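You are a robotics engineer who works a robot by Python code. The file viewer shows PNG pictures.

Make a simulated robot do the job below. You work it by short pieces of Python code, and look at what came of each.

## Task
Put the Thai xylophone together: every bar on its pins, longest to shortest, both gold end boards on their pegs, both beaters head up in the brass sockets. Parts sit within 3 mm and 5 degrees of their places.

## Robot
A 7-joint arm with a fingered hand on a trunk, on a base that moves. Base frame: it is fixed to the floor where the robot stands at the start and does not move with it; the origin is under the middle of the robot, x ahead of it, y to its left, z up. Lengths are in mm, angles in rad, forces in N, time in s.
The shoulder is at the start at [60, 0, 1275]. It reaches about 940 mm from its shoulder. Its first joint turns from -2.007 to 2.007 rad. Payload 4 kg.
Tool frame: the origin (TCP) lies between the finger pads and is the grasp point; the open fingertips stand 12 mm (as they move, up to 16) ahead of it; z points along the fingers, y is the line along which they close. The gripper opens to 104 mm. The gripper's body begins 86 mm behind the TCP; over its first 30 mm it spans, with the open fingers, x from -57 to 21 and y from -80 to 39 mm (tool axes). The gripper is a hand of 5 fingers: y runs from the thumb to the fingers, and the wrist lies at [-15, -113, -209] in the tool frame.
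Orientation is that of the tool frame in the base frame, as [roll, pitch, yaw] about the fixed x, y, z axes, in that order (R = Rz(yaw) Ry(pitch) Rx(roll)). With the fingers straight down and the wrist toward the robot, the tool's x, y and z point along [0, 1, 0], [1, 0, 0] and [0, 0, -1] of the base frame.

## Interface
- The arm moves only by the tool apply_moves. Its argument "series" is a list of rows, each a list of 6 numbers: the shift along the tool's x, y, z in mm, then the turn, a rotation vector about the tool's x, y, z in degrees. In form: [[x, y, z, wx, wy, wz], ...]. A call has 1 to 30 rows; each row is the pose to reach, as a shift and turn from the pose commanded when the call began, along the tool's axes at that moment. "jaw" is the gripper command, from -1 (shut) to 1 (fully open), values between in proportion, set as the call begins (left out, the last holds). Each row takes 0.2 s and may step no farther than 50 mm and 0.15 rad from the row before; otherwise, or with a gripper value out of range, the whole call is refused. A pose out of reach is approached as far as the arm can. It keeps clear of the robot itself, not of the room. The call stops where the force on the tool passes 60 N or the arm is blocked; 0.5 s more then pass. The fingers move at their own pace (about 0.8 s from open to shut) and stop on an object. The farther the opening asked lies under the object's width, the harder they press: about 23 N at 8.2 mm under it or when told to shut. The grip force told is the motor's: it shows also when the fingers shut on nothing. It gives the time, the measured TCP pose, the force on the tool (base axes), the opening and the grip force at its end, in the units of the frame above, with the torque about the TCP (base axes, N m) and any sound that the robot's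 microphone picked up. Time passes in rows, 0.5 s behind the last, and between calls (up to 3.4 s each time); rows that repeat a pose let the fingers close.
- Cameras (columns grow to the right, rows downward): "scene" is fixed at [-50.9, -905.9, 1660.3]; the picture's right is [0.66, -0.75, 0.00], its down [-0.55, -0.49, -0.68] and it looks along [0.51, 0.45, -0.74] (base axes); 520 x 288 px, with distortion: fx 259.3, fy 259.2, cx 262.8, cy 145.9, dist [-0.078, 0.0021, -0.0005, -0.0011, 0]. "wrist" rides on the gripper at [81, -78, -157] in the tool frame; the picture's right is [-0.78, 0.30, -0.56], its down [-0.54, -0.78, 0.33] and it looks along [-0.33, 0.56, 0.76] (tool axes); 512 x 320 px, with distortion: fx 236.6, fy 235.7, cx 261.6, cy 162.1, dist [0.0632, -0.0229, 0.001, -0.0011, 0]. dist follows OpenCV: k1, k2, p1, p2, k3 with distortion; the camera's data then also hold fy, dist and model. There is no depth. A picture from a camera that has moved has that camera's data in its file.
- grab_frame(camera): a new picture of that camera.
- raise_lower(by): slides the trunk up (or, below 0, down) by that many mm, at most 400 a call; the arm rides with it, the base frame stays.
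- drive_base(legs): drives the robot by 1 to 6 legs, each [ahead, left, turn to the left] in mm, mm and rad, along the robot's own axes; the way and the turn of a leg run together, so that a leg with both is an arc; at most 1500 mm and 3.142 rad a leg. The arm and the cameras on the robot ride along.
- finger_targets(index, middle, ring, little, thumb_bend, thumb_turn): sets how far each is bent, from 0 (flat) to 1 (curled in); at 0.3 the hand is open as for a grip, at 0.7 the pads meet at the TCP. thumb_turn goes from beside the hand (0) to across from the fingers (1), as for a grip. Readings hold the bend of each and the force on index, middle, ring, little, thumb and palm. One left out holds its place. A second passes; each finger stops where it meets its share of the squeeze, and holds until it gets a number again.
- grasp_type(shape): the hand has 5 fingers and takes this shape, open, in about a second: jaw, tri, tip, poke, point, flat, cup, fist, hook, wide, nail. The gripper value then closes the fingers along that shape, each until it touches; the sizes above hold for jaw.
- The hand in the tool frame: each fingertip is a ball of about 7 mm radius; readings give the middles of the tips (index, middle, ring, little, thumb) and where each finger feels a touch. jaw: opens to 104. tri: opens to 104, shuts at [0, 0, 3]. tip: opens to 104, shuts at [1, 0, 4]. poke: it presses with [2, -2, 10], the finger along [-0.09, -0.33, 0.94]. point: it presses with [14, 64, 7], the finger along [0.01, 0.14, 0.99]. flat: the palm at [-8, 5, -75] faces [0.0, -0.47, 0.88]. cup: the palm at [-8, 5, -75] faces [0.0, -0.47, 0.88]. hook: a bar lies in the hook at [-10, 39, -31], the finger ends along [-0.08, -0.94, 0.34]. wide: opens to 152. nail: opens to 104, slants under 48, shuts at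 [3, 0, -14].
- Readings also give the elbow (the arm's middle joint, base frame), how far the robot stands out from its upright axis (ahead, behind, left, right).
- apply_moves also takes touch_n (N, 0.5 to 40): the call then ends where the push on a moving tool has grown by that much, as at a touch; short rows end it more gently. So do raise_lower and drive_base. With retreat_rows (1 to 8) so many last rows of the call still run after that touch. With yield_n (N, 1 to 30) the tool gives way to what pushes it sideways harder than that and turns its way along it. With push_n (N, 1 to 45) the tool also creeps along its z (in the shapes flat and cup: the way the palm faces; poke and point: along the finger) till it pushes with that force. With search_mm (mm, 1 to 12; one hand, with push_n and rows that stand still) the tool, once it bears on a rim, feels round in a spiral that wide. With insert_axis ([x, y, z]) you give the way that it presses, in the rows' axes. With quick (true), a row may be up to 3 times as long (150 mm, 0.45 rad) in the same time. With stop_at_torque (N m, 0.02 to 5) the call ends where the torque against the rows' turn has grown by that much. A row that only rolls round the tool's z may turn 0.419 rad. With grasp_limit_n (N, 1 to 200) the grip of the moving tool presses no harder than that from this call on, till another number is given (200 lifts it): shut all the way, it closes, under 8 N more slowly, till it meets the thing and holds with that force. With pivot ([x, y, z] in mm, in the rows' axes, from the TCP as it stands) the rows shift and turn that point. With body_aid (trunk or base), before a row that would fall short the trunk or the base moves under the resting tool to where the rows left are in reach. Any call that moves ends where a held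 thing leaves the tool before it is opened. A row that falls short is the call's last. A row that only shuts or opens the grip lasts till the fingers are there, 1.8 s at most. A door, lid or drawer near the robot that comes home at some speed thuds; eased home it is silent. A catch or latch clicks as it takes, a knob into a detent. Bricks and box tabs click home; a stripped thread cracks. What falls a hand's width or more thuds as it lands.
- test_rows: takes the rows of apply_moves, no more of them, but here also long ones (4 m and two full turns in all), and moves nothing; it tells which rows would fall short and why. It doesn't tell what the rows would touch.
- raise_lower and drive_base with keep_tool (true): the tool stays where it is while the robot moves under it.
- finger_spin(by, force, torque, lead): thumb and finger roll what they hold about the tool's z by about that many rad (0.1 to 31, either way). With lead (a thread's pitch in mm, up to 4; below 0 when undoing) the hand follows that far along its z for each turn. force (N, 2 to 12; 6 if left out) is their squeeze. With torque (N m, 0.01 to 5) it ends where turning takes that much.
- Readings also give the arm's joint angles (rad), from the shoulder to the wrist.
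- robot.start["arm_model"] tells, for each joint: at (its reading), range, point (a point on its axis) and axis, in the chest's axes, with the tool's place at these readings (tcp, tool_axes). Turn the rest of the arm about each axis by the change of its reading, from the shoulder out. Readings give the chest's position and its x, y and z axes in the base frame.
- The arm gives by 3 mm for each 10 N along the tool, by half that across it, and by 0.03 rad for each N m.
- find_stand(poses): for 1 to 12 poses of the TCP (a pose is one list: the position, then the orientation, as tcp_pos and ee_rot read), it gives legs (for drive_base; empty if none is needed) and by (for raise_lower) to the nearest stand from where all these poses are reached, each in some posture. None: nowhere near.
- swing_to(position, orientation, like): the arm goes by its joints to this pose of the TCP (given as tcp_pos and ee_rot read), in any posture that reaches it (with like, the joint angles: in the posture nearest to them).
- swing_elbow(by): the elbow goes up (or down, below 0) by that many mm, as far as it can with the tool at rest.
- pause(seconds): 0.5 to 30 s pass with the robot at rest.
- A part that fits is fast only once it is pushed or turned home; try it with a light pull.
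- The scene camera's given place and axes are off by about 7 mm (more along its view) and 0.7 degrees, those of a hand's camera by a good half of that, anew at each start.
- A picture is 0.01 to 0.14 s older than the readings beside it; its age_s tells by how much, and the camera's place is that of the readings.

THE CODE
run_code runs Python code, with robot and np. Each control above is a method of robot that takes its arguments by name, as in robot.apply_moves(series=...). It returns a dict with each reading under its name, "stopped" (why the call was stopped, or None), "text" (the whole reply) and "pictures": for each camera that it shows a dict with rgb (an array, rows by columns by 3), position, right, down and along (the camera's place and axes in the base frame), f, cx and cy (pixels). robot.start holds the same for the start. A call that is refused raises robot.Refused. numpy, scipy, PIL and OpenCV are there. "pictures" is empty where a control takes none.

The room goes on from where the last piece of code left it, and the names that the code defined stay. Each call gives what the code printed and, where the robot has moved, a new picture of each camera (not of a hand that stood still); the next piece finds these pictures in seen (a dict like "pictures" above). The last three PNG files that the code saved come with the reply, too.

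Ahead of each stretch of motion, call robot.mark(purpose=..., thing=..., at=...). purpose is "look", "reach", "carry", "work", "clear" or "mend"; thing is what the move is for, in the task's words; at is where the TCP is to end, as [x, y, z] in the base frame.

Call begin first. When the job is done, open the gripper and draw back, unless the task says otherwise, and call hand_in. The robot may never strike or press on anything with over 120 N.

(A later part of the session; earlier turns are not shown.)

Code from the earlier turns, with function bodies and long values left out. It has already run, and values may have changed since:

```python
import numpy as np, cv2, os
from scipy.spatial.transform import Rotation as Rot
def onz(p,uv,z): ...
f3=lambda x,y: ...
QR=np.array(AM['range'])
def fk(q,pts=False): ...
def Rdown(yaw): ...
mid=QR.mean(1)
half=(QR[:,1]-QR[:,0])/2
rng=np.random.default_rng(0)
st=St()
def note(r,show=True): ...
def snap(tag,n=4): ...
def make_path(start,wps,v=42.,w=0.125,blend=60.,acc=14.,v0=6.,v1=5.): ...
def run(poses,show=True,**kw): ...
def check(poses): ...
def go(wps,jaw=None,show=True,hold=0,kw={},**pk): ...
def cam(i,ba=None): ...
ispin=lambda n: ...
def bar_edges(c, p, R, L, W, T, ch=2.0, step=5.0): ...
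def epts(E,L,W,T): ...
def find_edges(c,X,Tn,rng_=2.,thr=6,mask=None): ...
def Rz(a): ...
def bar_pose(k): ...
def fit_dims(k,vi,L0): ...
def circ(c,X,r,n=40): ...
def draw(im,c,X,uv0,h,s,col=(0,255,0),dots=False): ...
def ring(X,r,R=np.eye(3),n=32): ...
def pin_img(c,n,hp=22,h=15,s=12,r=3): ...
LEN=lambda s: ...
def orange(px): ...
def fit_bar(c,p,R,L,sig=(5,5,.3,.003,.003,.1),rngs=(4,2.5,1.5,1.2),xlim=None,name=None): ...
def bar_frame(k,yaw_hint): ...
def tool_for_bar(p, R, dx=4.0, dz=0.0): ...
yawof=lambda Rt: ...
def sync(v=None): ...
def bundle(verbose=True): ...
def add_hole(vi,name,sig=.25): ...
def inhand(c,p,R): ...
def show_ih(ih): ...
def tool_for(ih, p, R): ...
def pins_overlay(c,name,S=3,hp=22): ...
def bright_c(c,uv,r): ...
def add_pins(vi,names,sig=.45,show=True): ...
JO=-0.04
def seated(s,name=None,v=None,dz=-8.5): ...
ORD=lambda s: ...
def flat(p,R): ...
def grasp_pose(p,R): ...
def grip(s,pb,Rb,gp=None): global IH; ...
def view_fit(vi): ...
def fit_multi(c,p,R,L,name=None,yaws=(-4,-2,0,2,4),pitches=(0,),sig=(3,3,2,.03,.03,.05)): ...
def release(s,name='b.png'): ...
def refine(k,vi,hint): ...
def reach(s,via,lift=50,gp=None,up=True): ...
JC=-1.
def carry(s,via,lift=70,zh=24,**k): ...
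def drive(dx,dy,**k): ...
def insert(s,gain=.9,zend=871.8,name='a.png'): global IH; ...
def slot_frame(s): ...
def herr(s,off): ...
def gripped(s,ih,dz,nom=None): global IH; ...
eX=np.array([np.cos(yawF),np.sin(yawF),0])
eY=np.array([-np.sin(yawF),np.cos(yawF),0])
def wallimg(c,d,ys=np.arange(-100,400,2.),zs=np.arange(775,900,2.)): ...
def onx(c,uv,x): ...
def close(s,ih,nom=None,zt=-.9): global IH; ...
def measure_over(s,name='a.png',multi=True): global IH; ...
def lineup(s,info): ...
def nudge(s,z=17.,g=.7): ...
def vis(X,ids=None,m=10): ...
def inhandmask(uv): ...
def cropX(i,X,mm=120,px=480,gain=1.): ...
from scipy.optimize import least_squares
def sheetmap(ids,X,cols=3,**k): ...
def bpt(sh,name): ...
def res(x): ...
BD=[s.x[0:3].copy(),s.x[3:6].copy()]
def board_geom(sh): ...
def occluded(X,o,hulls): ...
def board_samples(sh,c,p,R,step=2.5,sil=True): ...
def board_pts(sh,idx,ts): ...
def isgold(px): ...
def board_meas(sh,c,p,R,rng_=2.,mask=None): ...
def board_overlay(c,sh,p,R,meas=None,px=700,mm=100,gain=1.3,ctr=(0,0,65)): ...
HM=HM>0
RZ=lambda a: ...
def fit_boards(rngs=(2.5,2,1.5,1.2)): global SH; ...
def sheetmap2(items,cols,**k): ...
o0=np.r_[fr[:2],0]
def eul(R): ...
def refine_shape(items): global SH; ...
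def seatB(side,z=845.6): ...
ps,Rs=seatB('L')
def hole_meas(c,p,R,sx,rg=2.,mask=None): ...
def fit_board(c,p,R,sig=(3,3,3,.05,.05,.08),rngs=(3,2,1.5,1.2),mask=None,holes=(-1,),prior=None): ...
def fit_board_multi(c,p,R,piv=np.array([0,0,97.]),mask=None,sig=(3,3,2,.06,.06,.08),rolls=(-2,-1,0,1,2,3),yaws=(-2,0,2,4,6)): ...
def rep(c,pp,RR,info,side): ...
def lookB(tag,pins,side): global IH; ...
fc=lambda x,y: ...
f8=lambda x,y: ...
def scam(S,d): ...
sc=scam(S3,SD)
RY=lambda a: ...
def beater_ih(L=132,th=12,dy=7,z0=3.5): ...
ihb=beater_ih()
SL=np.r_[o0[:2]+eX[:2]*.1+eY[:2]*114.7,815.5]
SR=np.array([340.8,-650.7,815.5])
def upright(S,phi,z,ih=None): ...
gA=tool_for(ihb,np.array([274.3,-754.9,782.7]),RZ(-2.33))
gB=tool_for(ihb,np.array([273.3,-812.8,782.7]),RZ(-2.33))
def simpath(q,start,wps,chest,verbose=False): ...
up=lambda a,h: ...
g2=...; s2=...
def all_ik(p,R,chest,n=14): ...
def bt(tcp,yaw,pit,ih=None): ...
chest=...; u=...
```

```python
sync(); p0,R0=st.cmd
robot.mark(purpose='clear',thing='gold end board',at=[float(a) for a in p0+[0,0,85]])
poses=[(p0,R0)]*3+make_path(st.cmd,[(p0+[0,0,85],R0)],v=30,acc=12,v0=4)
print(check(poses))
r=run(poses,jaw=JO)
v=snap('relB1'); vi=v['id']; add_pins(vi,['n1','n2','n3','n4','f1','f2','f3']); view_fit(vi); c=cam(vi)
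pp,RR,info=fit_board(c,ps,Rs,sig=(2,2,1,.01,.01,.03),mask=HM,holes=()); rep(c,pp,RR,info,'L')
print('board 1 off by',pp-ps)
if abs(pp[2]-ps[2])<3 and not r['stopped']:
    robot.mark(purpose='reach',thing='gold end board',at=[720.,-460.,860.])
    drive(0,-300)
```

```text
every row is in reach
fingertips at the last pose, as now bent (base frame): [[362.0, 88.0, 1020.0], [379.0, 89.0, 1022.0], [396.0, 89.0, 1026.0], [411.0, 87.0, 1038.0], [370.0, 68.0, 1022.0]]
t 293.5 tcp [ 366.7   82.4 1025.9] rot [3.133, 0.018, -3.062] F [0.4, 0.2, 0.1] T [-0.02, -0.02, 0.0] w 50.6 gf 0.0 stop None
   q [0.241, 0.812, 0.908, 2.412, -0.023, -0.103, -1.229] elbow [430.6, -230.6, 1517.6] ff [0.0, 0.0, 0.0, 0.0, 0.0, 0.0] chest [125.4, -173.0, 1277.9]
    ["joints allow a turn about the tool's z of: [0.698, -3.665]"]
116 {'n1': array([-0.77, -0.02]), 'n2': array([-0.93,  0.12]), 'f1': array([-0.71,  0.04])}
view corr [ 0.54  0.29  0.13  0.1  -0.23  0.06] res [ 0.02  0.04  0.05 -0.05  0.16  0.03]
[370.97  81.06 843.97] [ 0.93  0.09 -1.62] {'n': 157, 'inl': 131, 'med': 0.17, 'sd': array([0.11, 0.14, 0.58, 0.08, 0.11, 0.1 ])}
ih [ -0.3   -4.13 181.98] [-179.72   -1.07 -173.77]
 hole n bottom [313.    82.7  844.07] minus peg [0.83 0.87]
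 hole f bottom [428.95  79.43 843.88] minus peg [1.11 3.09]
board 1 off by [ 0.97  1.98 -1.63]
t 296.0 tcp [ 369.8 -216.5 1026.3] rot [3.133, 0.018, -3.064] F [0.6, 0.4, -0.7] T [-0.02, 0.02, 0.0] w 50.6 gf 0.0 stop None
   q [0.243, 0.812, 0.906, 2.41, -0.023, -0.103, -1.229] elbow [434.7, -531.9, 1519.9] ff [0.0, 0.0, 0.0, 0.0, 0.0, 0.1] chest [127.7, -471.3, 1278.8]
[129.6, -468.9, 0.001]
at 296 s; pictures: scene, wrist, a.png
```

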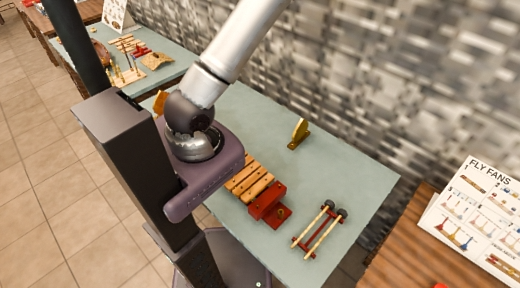

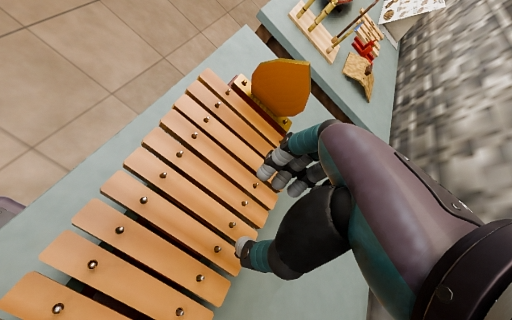

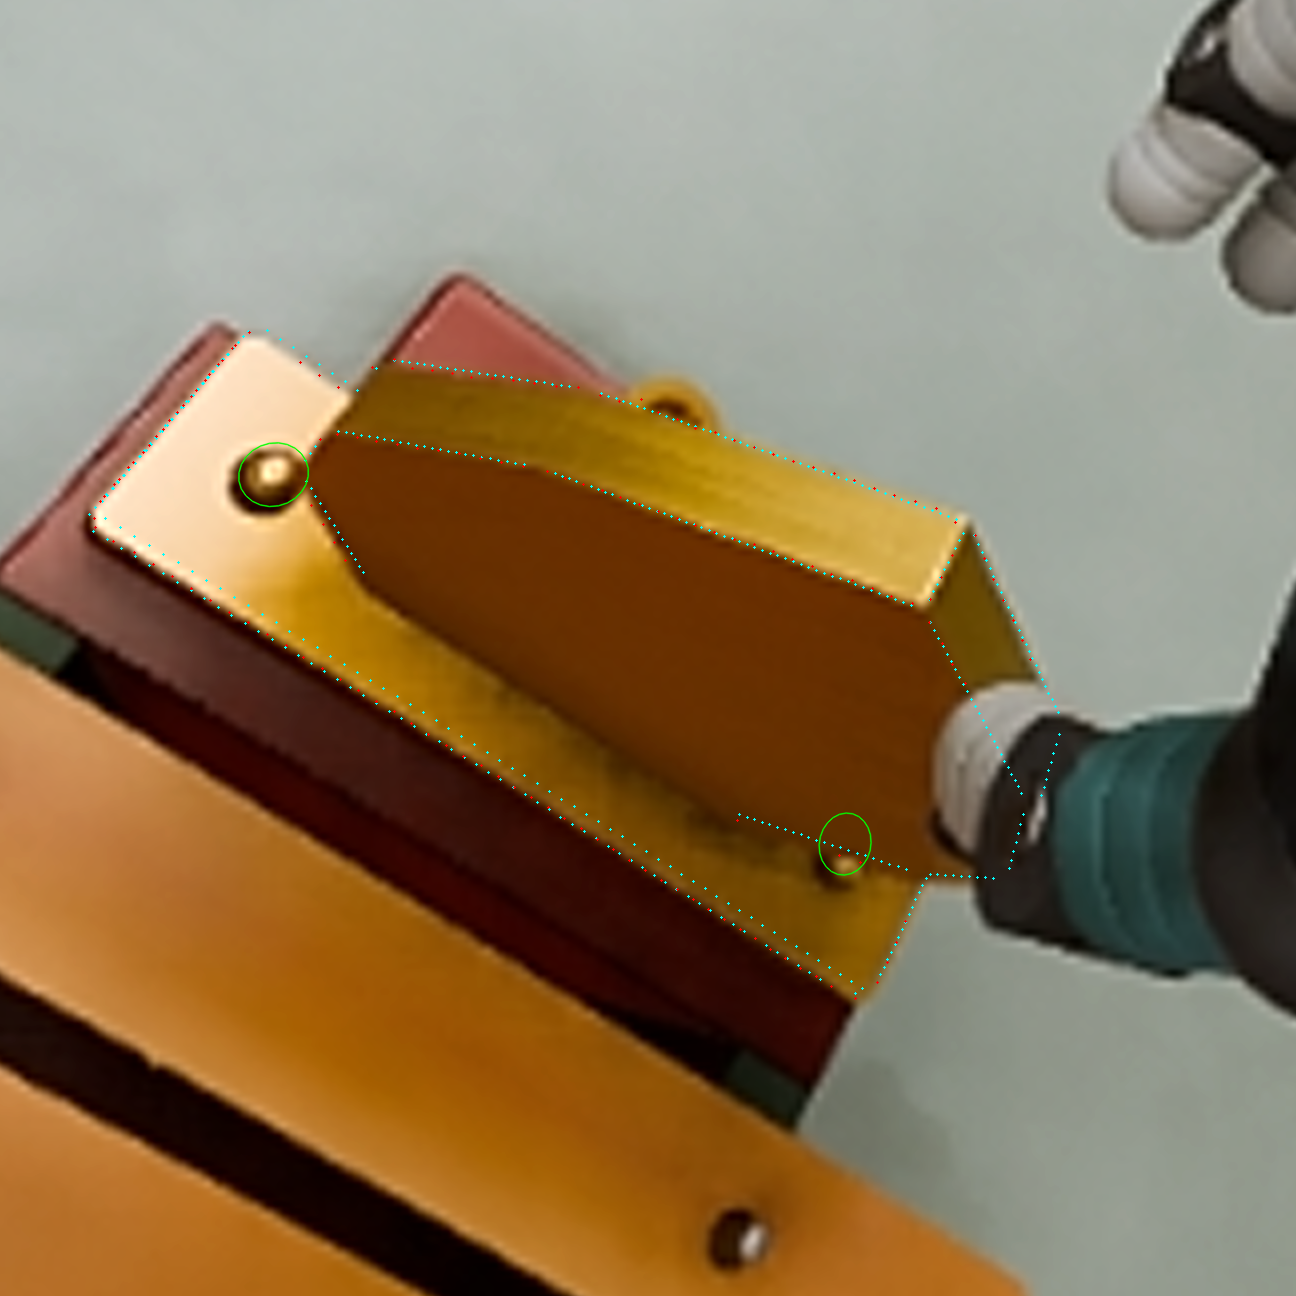

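```python
b=BD[1]; Rg=Rdown(90+b[2]+7); pg=np.r_[b[:2],760+99]+RZ(b[2])@np.array([-3,2,0])
wps=[(pg+[0,0,105],Rg,60),(pg,Rg)]
poses=make_path(st.cmd,wps); print(len(poses),check(poses)); print(np.round([a[0] for a in poses]))
r=go(wps)
v=snap('atB2'); c=cam(v['id'])
pp,RR,info=fit_board(c,np.r_[b[:2],759.5],RZ(b[2]),sig=(3,3,.7,.003,.003,.05),mask=HM); ih=rep(c,pp,RR,info,'R')
if abs(ih[0][1]+2)<3.5 and info['inl']>130 and not r['stopped']:
    r=note(robot.apply_moves(series=[[0]*6]*5,jaw=JC))
    v=snap('gripB2'); c=cam(v['id']); sync()
    pp,RR,info=fit_board_multi(c,pp,RR,rolls=(-2,-1,0,1),yaws=(-6,-4,-2,0,2)); IH=rep(c,pp,RR,info,'R')
```

```text
15 every row is in reach
fingertips at the last pose, as now bent (base frame): [[710.0, -427.0, 854.0], [728.0, -424.0, 854.0], [743.0, -422.0, 858.0], [758.0, -417.0, 870.0], [724.0, -490.0, 855.0]]
[[ 381. -224. 1024.]
 [ 403. -239. 1020.]
 [ 435. -262. 1015.]
 [ 469. -285. 1009.]
 [ 504. -309. 1002.]
 [ 538. -332.  996.]
 [ 572. -356.  990.]
 [ 606. -380.  984.]
 [ 640. -403.  978.]
 [ 674. -427.  972.]
 [ 701. -446.  958.]
 [ 717. -456.  932.]
 [ 720. -458.  897.]
 [ 720. -458.  871.]
 [ 720. -458.  859.]]
t 299.3 tcp [ 719.8 -457.   856.6] rot [3.139, -0.001, -3.011] F [0.6, -0.7, 0.4] T [0.0, -0.04, 0.0] w 50.6 gf 0.0 stop None
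   q [0.567, 1.567, 0.798, 1.047, -0.309, 0.956, -1.868] elbow [483.8, -660.3, 1279.0] ff [0.0, 0.0, 0.0, 0.0, 0.0, 0.0] chest [130.0, -472.8, 1278.0]
    ["joints allow a turn about the tool's z of: [6.283, -1.571]"]
[ 723.04 -459.71  758.5 ] [-0.07  0.13  0.56] {'n': 175, 'inl': 159, 'med': 0.07, 'sd': array([0.07, 0.21, 0.75, 0.09, 0.12, 0.09])}
ih [-3.36 -2.54 99.04] [ 179.84   -0.08 -173.03]
 hole n bottom [ 665.05 -460.27  758.63] minus peg [379.54 128.06]
 hole f bottom [ 781.04 -459.15  758.37] minus peg [379.86 133.83]
t 302.6 tcp [ 720.1 -457.5  858.2] rot [3.139, 0.0, -3.011] F [0.0, 0.4, -0.3] T [0.03, -0.04, -0.05] w 2.8 gf 23.0 stop None
   q [0.569, 1.566, 0.799, 1.049, -0.309, 0.955, -1.868] elbow [485.7, -657.9, 1278.9] ff [16.6, 4.7, 2.1, 0.1, 23.4, 0.0] chest [129.9, -472.8, 1278.0]
    ['mean force: [0.02, 0.02, 0.22]', 'touch: [[4.4, 4.8, 3.5], [-8.5, 0.2, 2.4], [-26.1, -3.5, 0.3], -, [0.8, -7.7, 2.9]]', "joints allow a turn about the tool's z of: [6.283, -1.571]"]
[166, 117, 116, 114, 107, 57, 40, 39]
[ 721.24 -462.76  759.44] [ -1.63   0.17 -11.77] {'n': 202, 'inl': 185, 'med': 0.08, 'sd': array([0.08, 0.08, 0.23, 0.07, 0.13, 0.07])}
ih [-0.92 -5.07 99.  ] [ 178.28   -0.18 -160.7 ]
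 hole n bottom [ 664.46 -450.93  759.62] minus peg [378.96 137.4 ]
 hole f bottom [ 778.02 -474.59  759.27] minus peg [376.84 118.39]
at 303 s; pictures: scene, wrist, a.png
```

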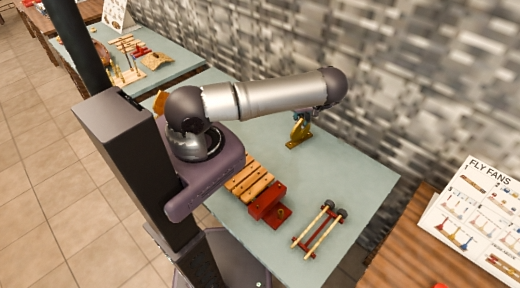

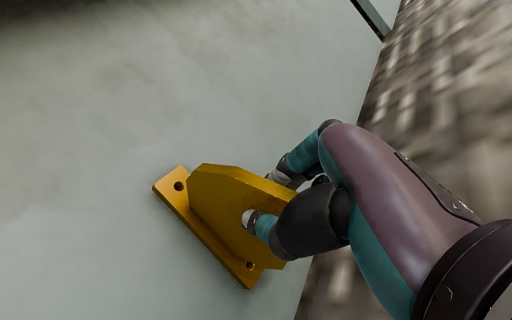

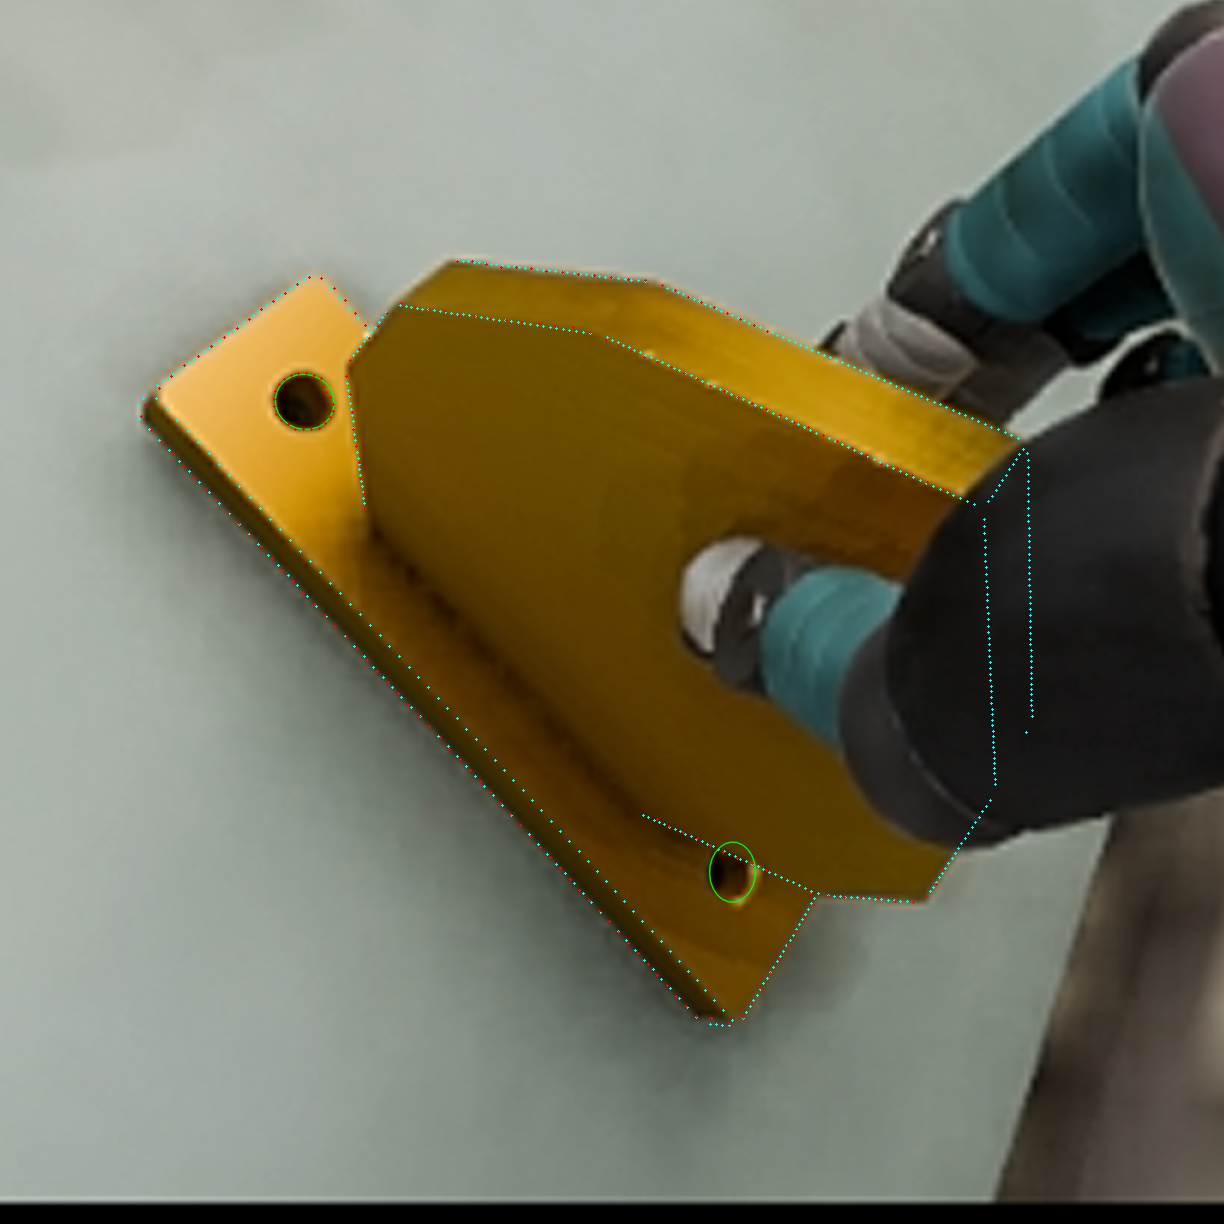

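```python
ps,Rs=seatB('R')
piv=np.array([0,0,99.]); R1=IH[1]@RZ(3); IH=(IH[0]+IH[1]@piv-R1@piv,R1)
pt,Rt=tool_for(IH,ps+[0,0,27],Rs); print(pt,yawof(Rt))
p0=st.cmd[0]
wps=[(p0+[-10,-3,145],st.cmd[1],80),(pt+[0,0,30],Rt,30),(pt,Rt)]
poses=make_path(st.cmd,wps,v=34,w=.11,acc=8); print(len(poses),check(poses)); print(np.round([a[0]+a[1]@IH[0] for a in poses]))
robot.mark(purpose='carry',thing='gold end board',at=[float(a) for a in pt-[0,0,27]])
r=go(wps,v=34,w=.11,acc=8)
v=snap('overB2'); vi=v['id']
if any(a is not None for a in add_pins(vi,['n15','n14','n13','n12','n11','f10','f9','f8']).values()): view_fit(vi)
c=cam(vi)
pe,Re=c['tool'][0]+c['tool'][1]@IH[0],c['tool'][1]@IH[1]
pp,RR,info=fit_board_multi(c,pe,Re,rolls=(-2,-1,0,1,2),yaws=(-3,0,3,6,9)); IH=rep(c,pp,RR,info,'R')
```

```text
[ 340.65 -588.89  971.68] 103.95120633082273
20 every row is in reach
fingertips at the last pose, as now bent (base frame): [[335.0, -580.0, 966.0], [350.0, -579.0, 969.0], [367.0, -580.0, 972.0], [381.0, -575.0, 984.0], [340.0, -600.0, 968.0]]
[[ 721. -463.  769.]
 [ 719. -463.  787.]
 [ 718. -464.  812.]
 [ 714. -465.  843.]
 [ 706. -468.  868.]
 [ 691. -473.  887.]
 [ 670. -480.  899.]
 [ 643. -489.  904.]
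 [ 611. -500.  904.]
 [ 580. -510.  904.]
 [ 549. -521.  904.]
 [ 517. -532.  903.]
 [ 486. -542.  903.]
 [ 454. -553.  903.]
 [ 423. -564.  903.]
 [ 391. -574.  903.]
 [ 362. -584.  902.]
 [ 348. -589.  893.]
 [ 344. -591.  881.]
 [ 343. -591.  873.]]
t 308.0 tcp [ 340.5 -588.4  971.1] rot [3.112, 0.012, -2.9] F [0.7, 0.1, -1.5] T [0.03, 0.04, 0.02] w 1.0 gf 23.3 stop None
   q [1.578, 1.026, 0.759, 2.203, -0.485, 0.831, -2.244] elbow [187.6, -770.5, 1459.9] ff [15.9, 4.3, 1.6, 0.1, 21.7, 0.1] chest [127.0, -473.1, 1278.4]
    ['touch: [[4.9, 5.6, 5.1], [-9.6, 1.2, 2.6], [-24.9, -3.1, -1.7], -, [1.8, -7.2, 3.0]]', "joints allow a turn about the tool's z of: [1.222, -2.793]"]
120 {'n15': None, 'n14': array([-0.36,  0.14]), 'n13': array([-0.15, -0.01]), 'n12': array([-0.23, -0.22]), 'n11': array([ 0.08, -0.35]), 'f10': None, 'f9': None, 'f8': None}
view corr [ 0.22  0.13 -0.01 -0.08 -0.06 -0.14] res [ 0.19 -0.21  0.   -0.07  0.09  0.14 -0.2   0.26]
[100, 100, 97, 92, 91, 88, 87, 86]
[ 345.07 -593.1   871.21] [-2.19 -1.41 -3.91] {'n': 147, 'inl': 99, 'med': 0.2, 'sd': array([0.12, 0.13, 0.35, 0.14, 0.23, 0.11])}
ih [-2.56 -7.79 99.93] [ 175.97    1.2  -162.24]
 hole n bottom [ 287.22 -589.15  869.78] minus peg [ 1.71 -0.82]
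 hole f bottom [ 402.91 -597.05  872.64] minus peg [ 1.73 -4.07]
at 308 s; pictures: scene, wrist, a.png
```

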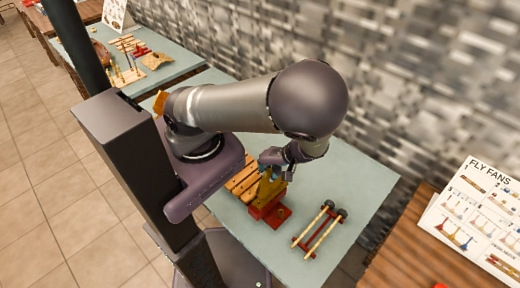

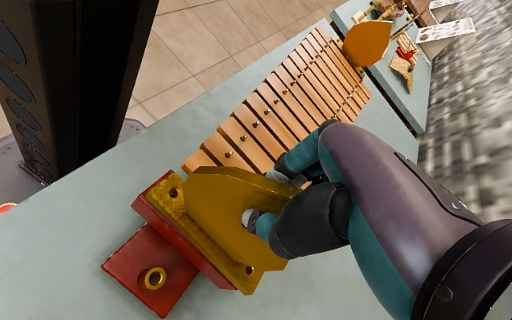

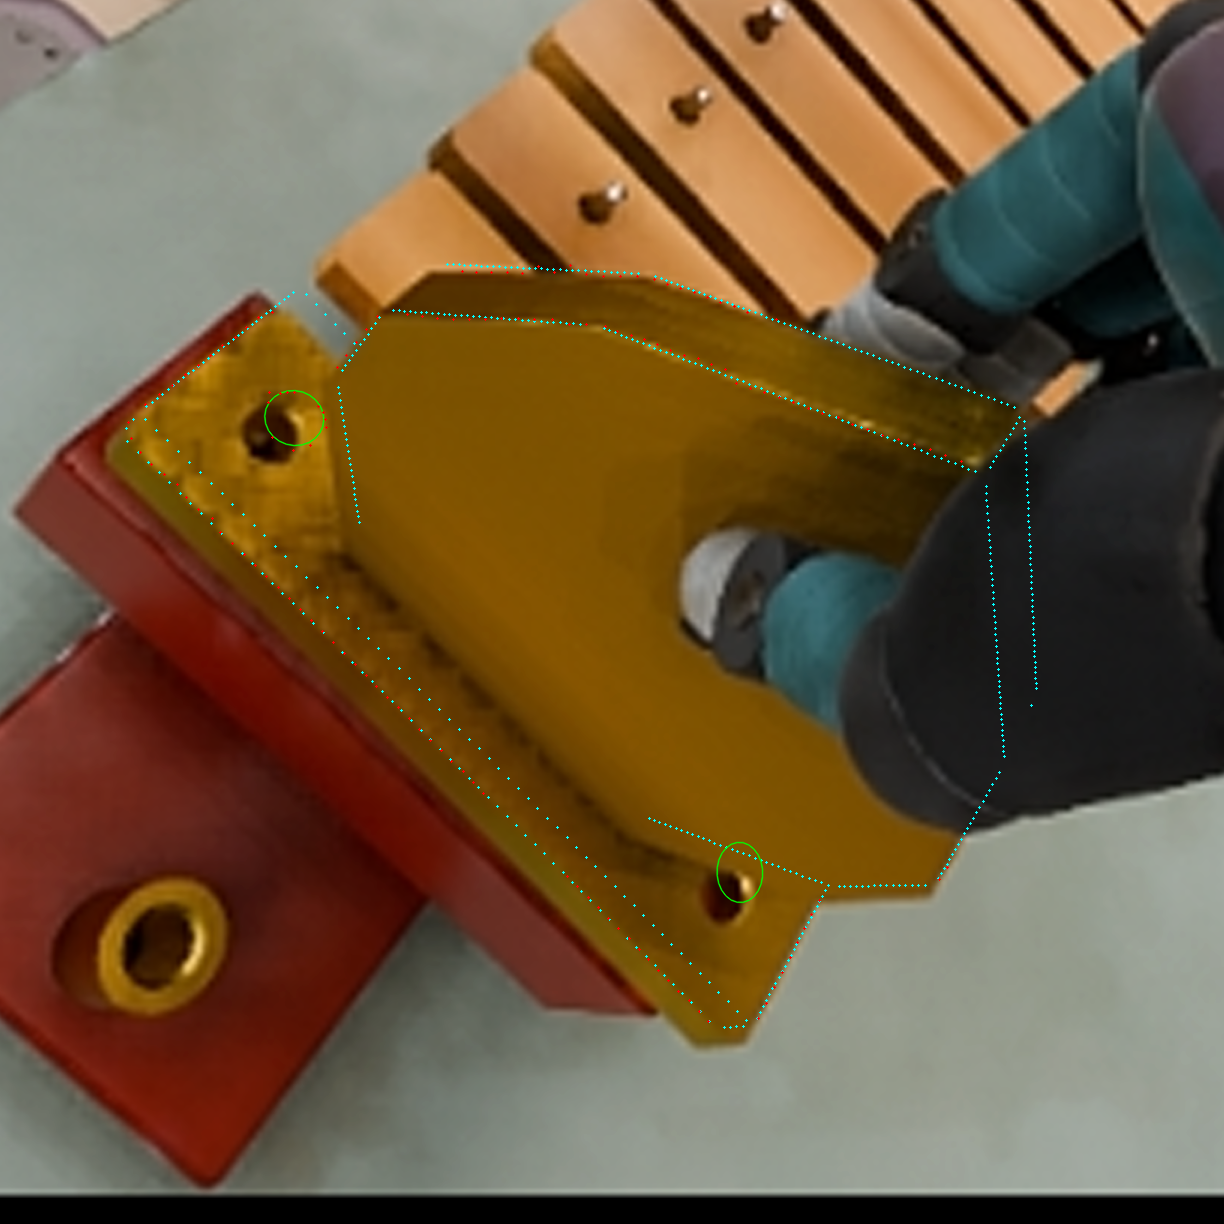

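```python
pp,RR,info=fit_board_multi(c,pp,RR,rolls=(-5,-4,-3,-2,-1),yaws=(-2,0,2),sig=(5,5,4,.1,.1,.1)); IH=rep(c,pp,RR,info,'R')
```

```text
[159, 158, 157, 157, 156, 156, 156, 156]
[ 344.38 -598.36  871.76] [-4.45 -1.56 -4.08] {'n': 202, 'inl': 154, 'med': 0.17, 'sd': array([0.09, 0.09, 0.24, 0.1 , 0.13, 0.08])}
ih [ -0.64 -12.71  99.21] [ 173.71    1.35 -162.07]
 hole n bottom [ 286.55 -594.24  870.18] minus peg [ 1.04 -5.91]
 hole f bottom [ 402.21 -602.49  873.34] minus peg [ 1.03 -9.51]
at 308 s; pictures: a.png
```

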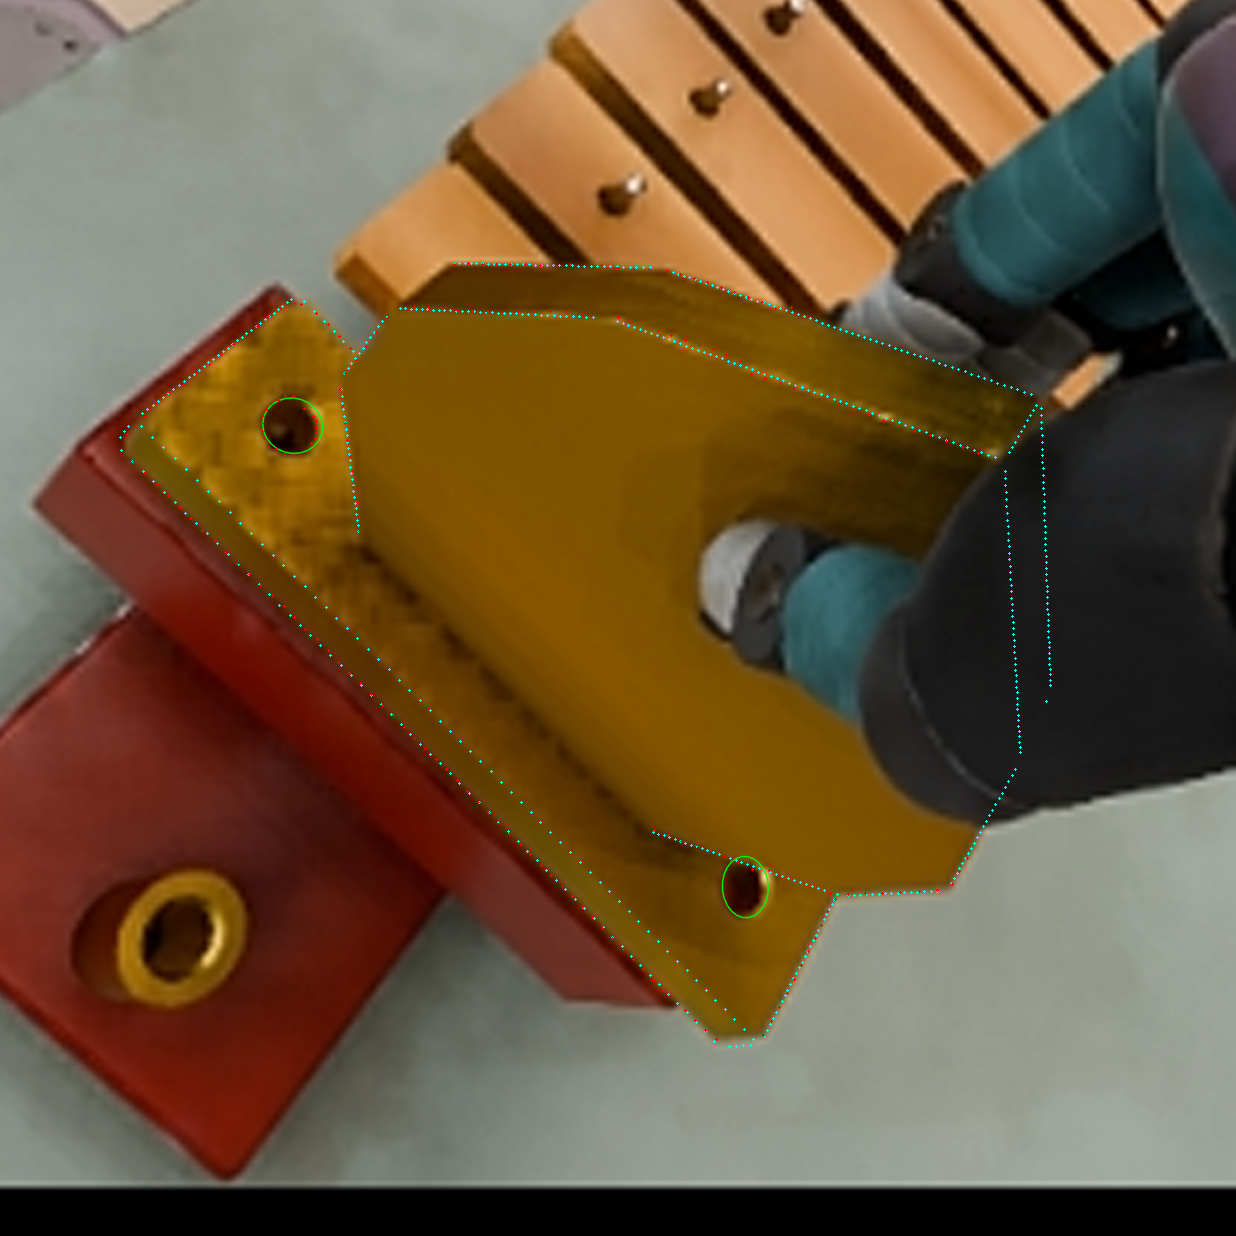

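```python
sync()
pt,Rt=tool_for(IH,ps+[0,0,21.5],Rs); print(pt-st.cmd[0],yawof(Rt))
r=go([(pt,Rt)],v=10,w=.04,acc=4,v0=3,v1=2)
PR=['n14','n13','n12','n11']
c,pp,RR=lookB('overB2',PR,'R')
```

```text
[ 1.09 -0.28 -4.19] 105.67714828712249
t 309.2 tcp [ 342.6 -587.9  967.9] rot [3.037, 0.008, -2.869] F [0.7, -0.5, -0.8] T [-0.01, 0.02, -0.02] w 1.4 gf 23.1 stop None
   q [1.571, 1.086, 0.756, 2.14, -0.468, 0.92, -2.288] elbow [187.7, -783.9, 1441.7] ff [15.5, 5.3, 2.7, 0.1, 23.5, 0.0] chest [127.0, -473.2, 1278.4]
    ['touch: [[3.7, 5.9, 4.9], [-10.5, 1.0, 3.4], [-26.1, -0.4, -0.7], -, [-0.4, -8.2, 2.8]]', "joints allow a turn about the tool's z of: [1.222, -2.793]"]
121 {'n14': array([0.78, 0.06]), 'n13': array([ 0.5, -0.1]), 'n12': array([ 0.54, -0.16]), 'n11': array([ 0.6 , -0.25])}
view corr [-0.4  -0.35 -0.48 -0.32  0.05  0.11] res [-0.23 -0.15  0.01  0.01 -0.05  0.07 -0.14  0.17]
[135, 133, 132, 132, 88, 88, 68, 64]
[ 344.34 -590.46  867.22] [-0.66  0.34  1.49] {'n': 169, 'inl': 133, 'med': 0.17, 'sd': array([0.09, 0.13, 0.29, 0.1 , 0.15, 0.09])}
ih [ -1.28 -12.49  99.2 ] [ 173.38    0.64 -165.8 ]
 hole n bottom [ 286.36 -591.97  867.57] minus peg [ 0.85 -3.63]
 hole f bottom [ 402.32 -588.95  866.88] minus peg [1.13 4.03]
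at 309 s; pictures: scene, wrist, a.png, b.png
```

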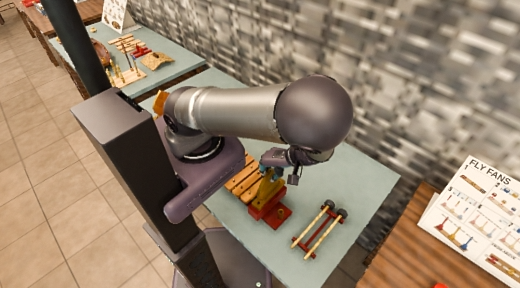

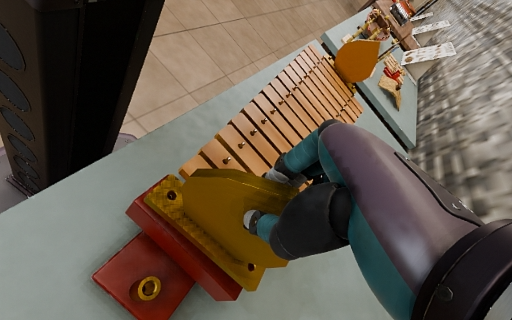

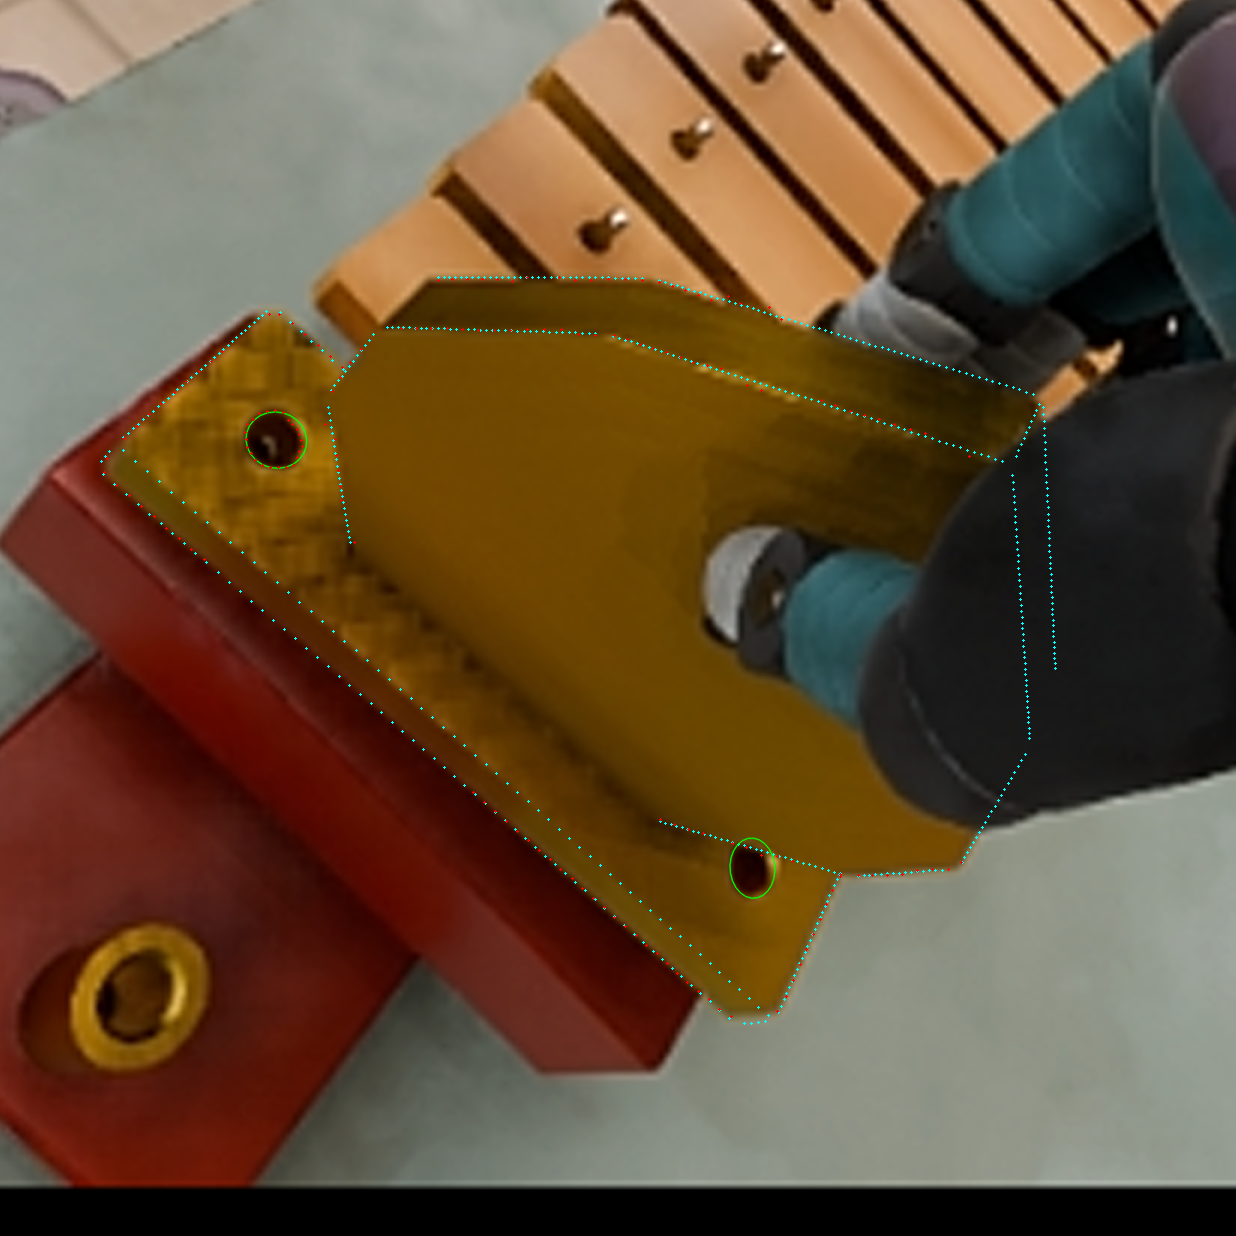

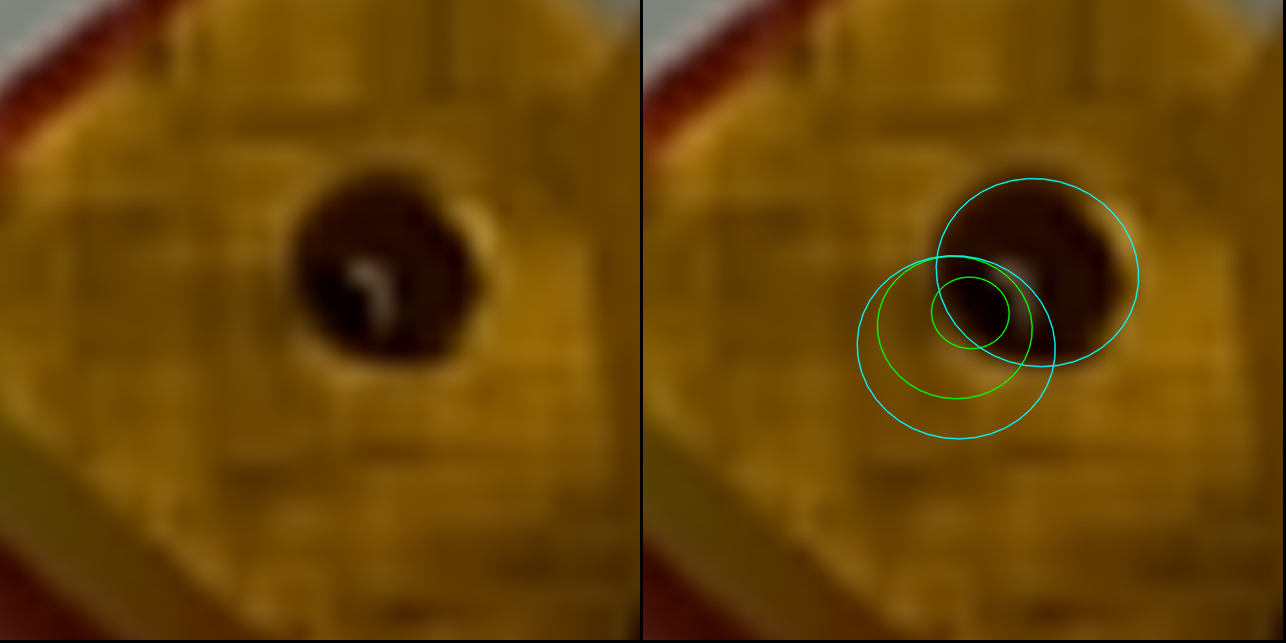

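```python
sync()
pt,Rt=tool_for(IH,ps+[0,0,20.7],Rs@RZ(-.2)); print(pt-st.cmd[0],yawof(Rt))
r=go([(pt,Rt)],v=10,w=.04,acc=4,v0=3,v1=2)
c,pp,RR=lookB('overB2',PR,'R')
```

```text
[-1.53 -1.15 -0.93] 101.73450020557986
t 310.6 tcp [ 338.2 -588.8  965.8] rot [3.022, 0.015, -2.943] F [-0.3, 0.6, -0.3] T [0.01, -0.03, 0.05] w 1.7 gf 23.0 stop None
   q [1.614, 1.093, 0.75, 2.143, -0.443, 0.901, -2.288] elbow [177.4, -782.2, 1438.9] ff [11.3, 5.7, 4.6, 2.5, 20.6, 0.0] chest [126.9, -473.1, 1278.4]
    ['touch: [[3.1, 2.3, 4.2], [-11.2, 3.5, 4.3], [-28.0, 3.3, 1.2], [-40.2, 2.6, -8.7], [-3.5, -9.2, 2.9]]', "joints allow a turn about the tool's z of: [1.222, -2.793]"]
122 {'n14': array([ 0.02, -0.58]), 'n13': array([ 0.33, -0.47]), 'n12': array([ 0.53, -0.57]), 'n11': array([ 0.15, -0.66])}
view corr [ 0.25 -0.41 -0.53 -0.36 -0.12 -0.06] res [ 0.2   0.07 -0.12 -0.01 -0.32  0.11  0.04  0.22]
[29, 26, 24, 22, 22, 21, 20, 19]
[ 340.27 -589.13  868.13] [ 1.33  4.73 -4.87] {'n': 63, 'inl': 35, 'med': 0.37, 'sd': array([0.19, 0.64, 1.82, 0.39, 0.35, 0.25])}
ih [  0.54 -10.9   97.1 ] [ 174.53   -3.7  -163.18]
 hole n bottom [ 282.67 -584.22  872.91] minus peg [-2.83  4.11]
 hole f bottom [ 397.86 -594.04  863.35] minus peg [-3.33 -1.06]
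at 311 s; pictures: scene, wrist, a.png, b.png
```

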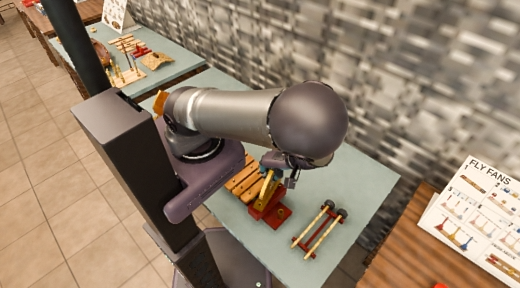

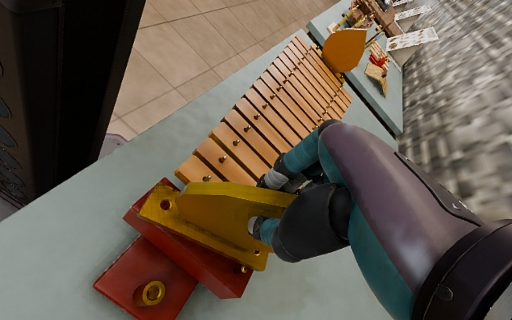

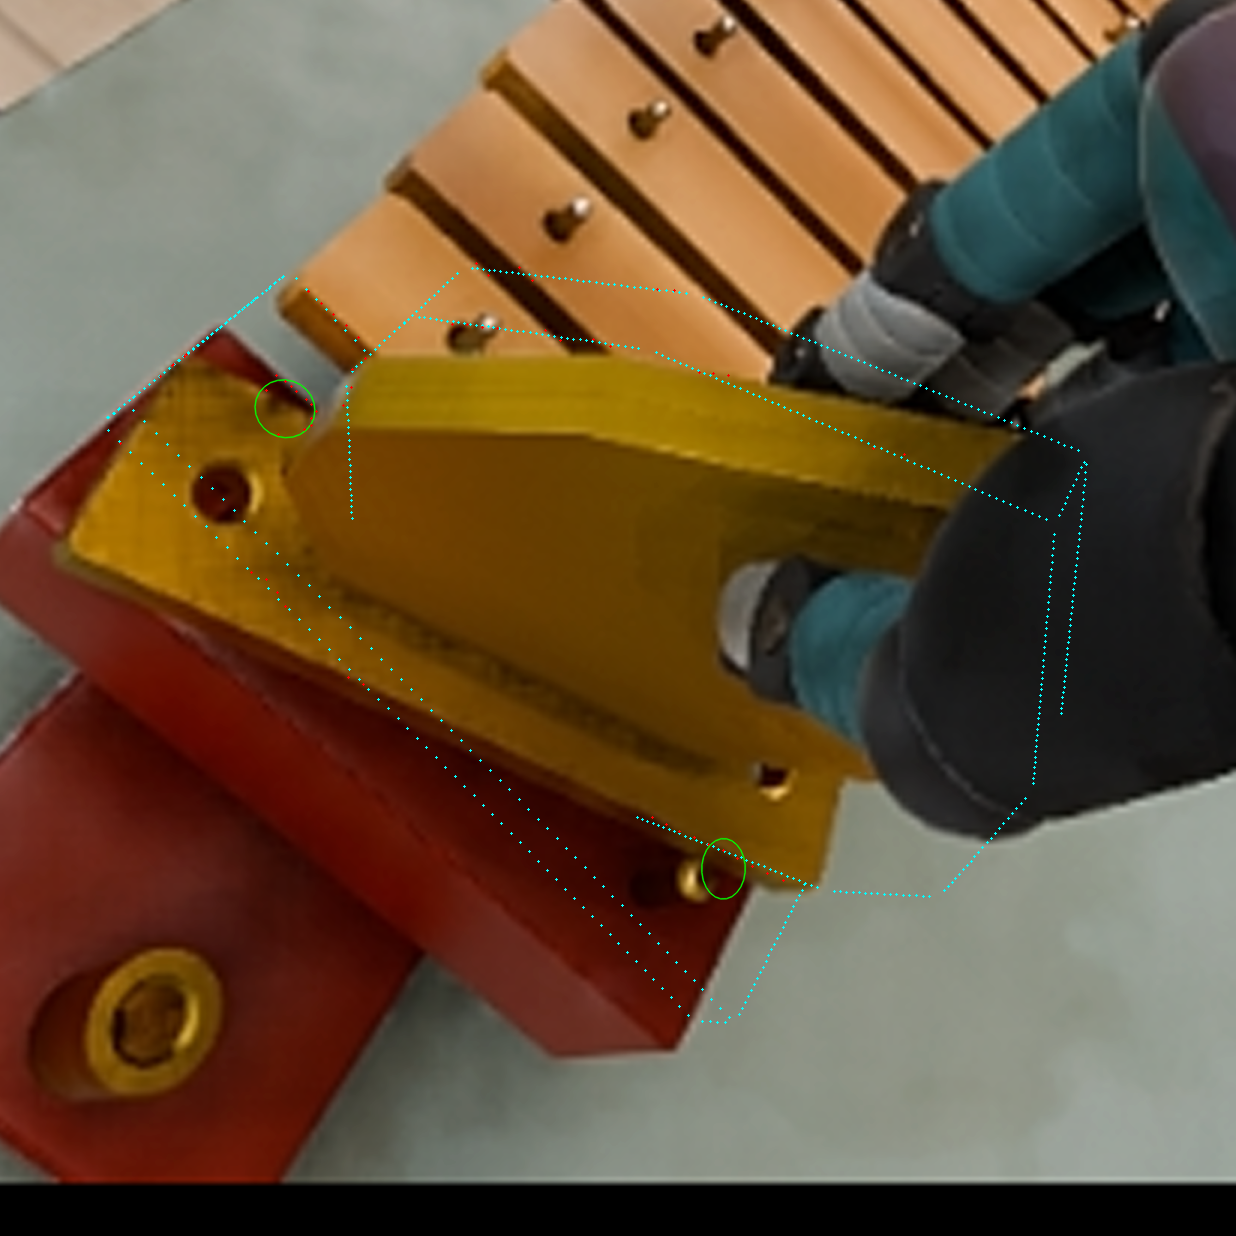

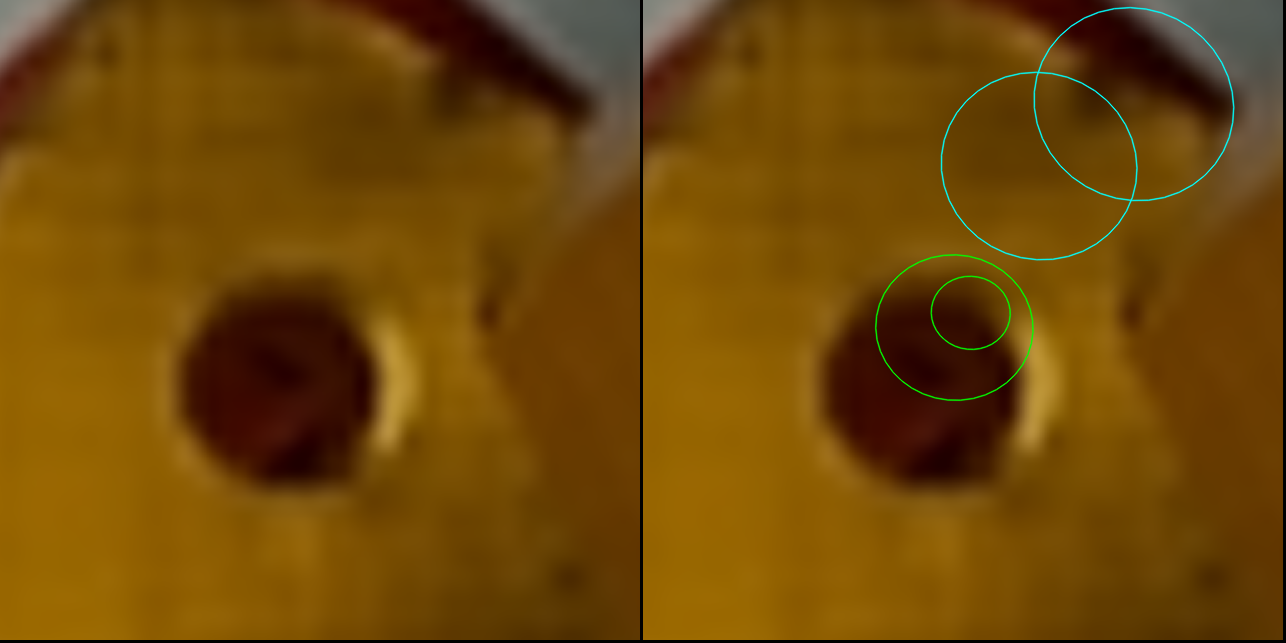

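```python
pe=ps+[0,0,20.7]; Re=Rs@RZ(15)
pp,RR,info=fit_board_multi(c,pe,Re,rolls=(-2,0,2,4,6),yaws=(-3,0,3,6),sig=(5,5,4,.1,.1,.1)); IH=rep(c,pp,RR,info,'R')
print(np.array(st.r['fingertips']), st.r['bend'])
```

```text
[130, 121, 117, 115, 114, 113, 109, 109]
[ 342.51 -580.08  860.27] [ 6.33 -2.49 11.91] {'n': 162, 'inl': 127, 'med': 0.17, 'sd': array([0.09, 0.14, 0.35, 0.07, 0.15, 0.09])}
ih [ -3.32  -3.46 105.96] [179.54   1.47 179.3 ]
 hole n bottom [ 285.81 -592.04  857.75] minus peg [ 0.31 -3.71]
 hole f bottom [ 399.21 -568.12  862.79] minus peg [-1.98 24.86]
[[  3.5   5.9   3.3]
 [-11.3   6.8   4.1]
 [-28.4   8.1   0.3]
 [-43.8   3.1 -11.9]
 [ -3.9 -13.9   3. ]] [0.7, 0.7, 0.69, 0.72, 0.65, 1.0]
at 311 s; pictures: a.png
```

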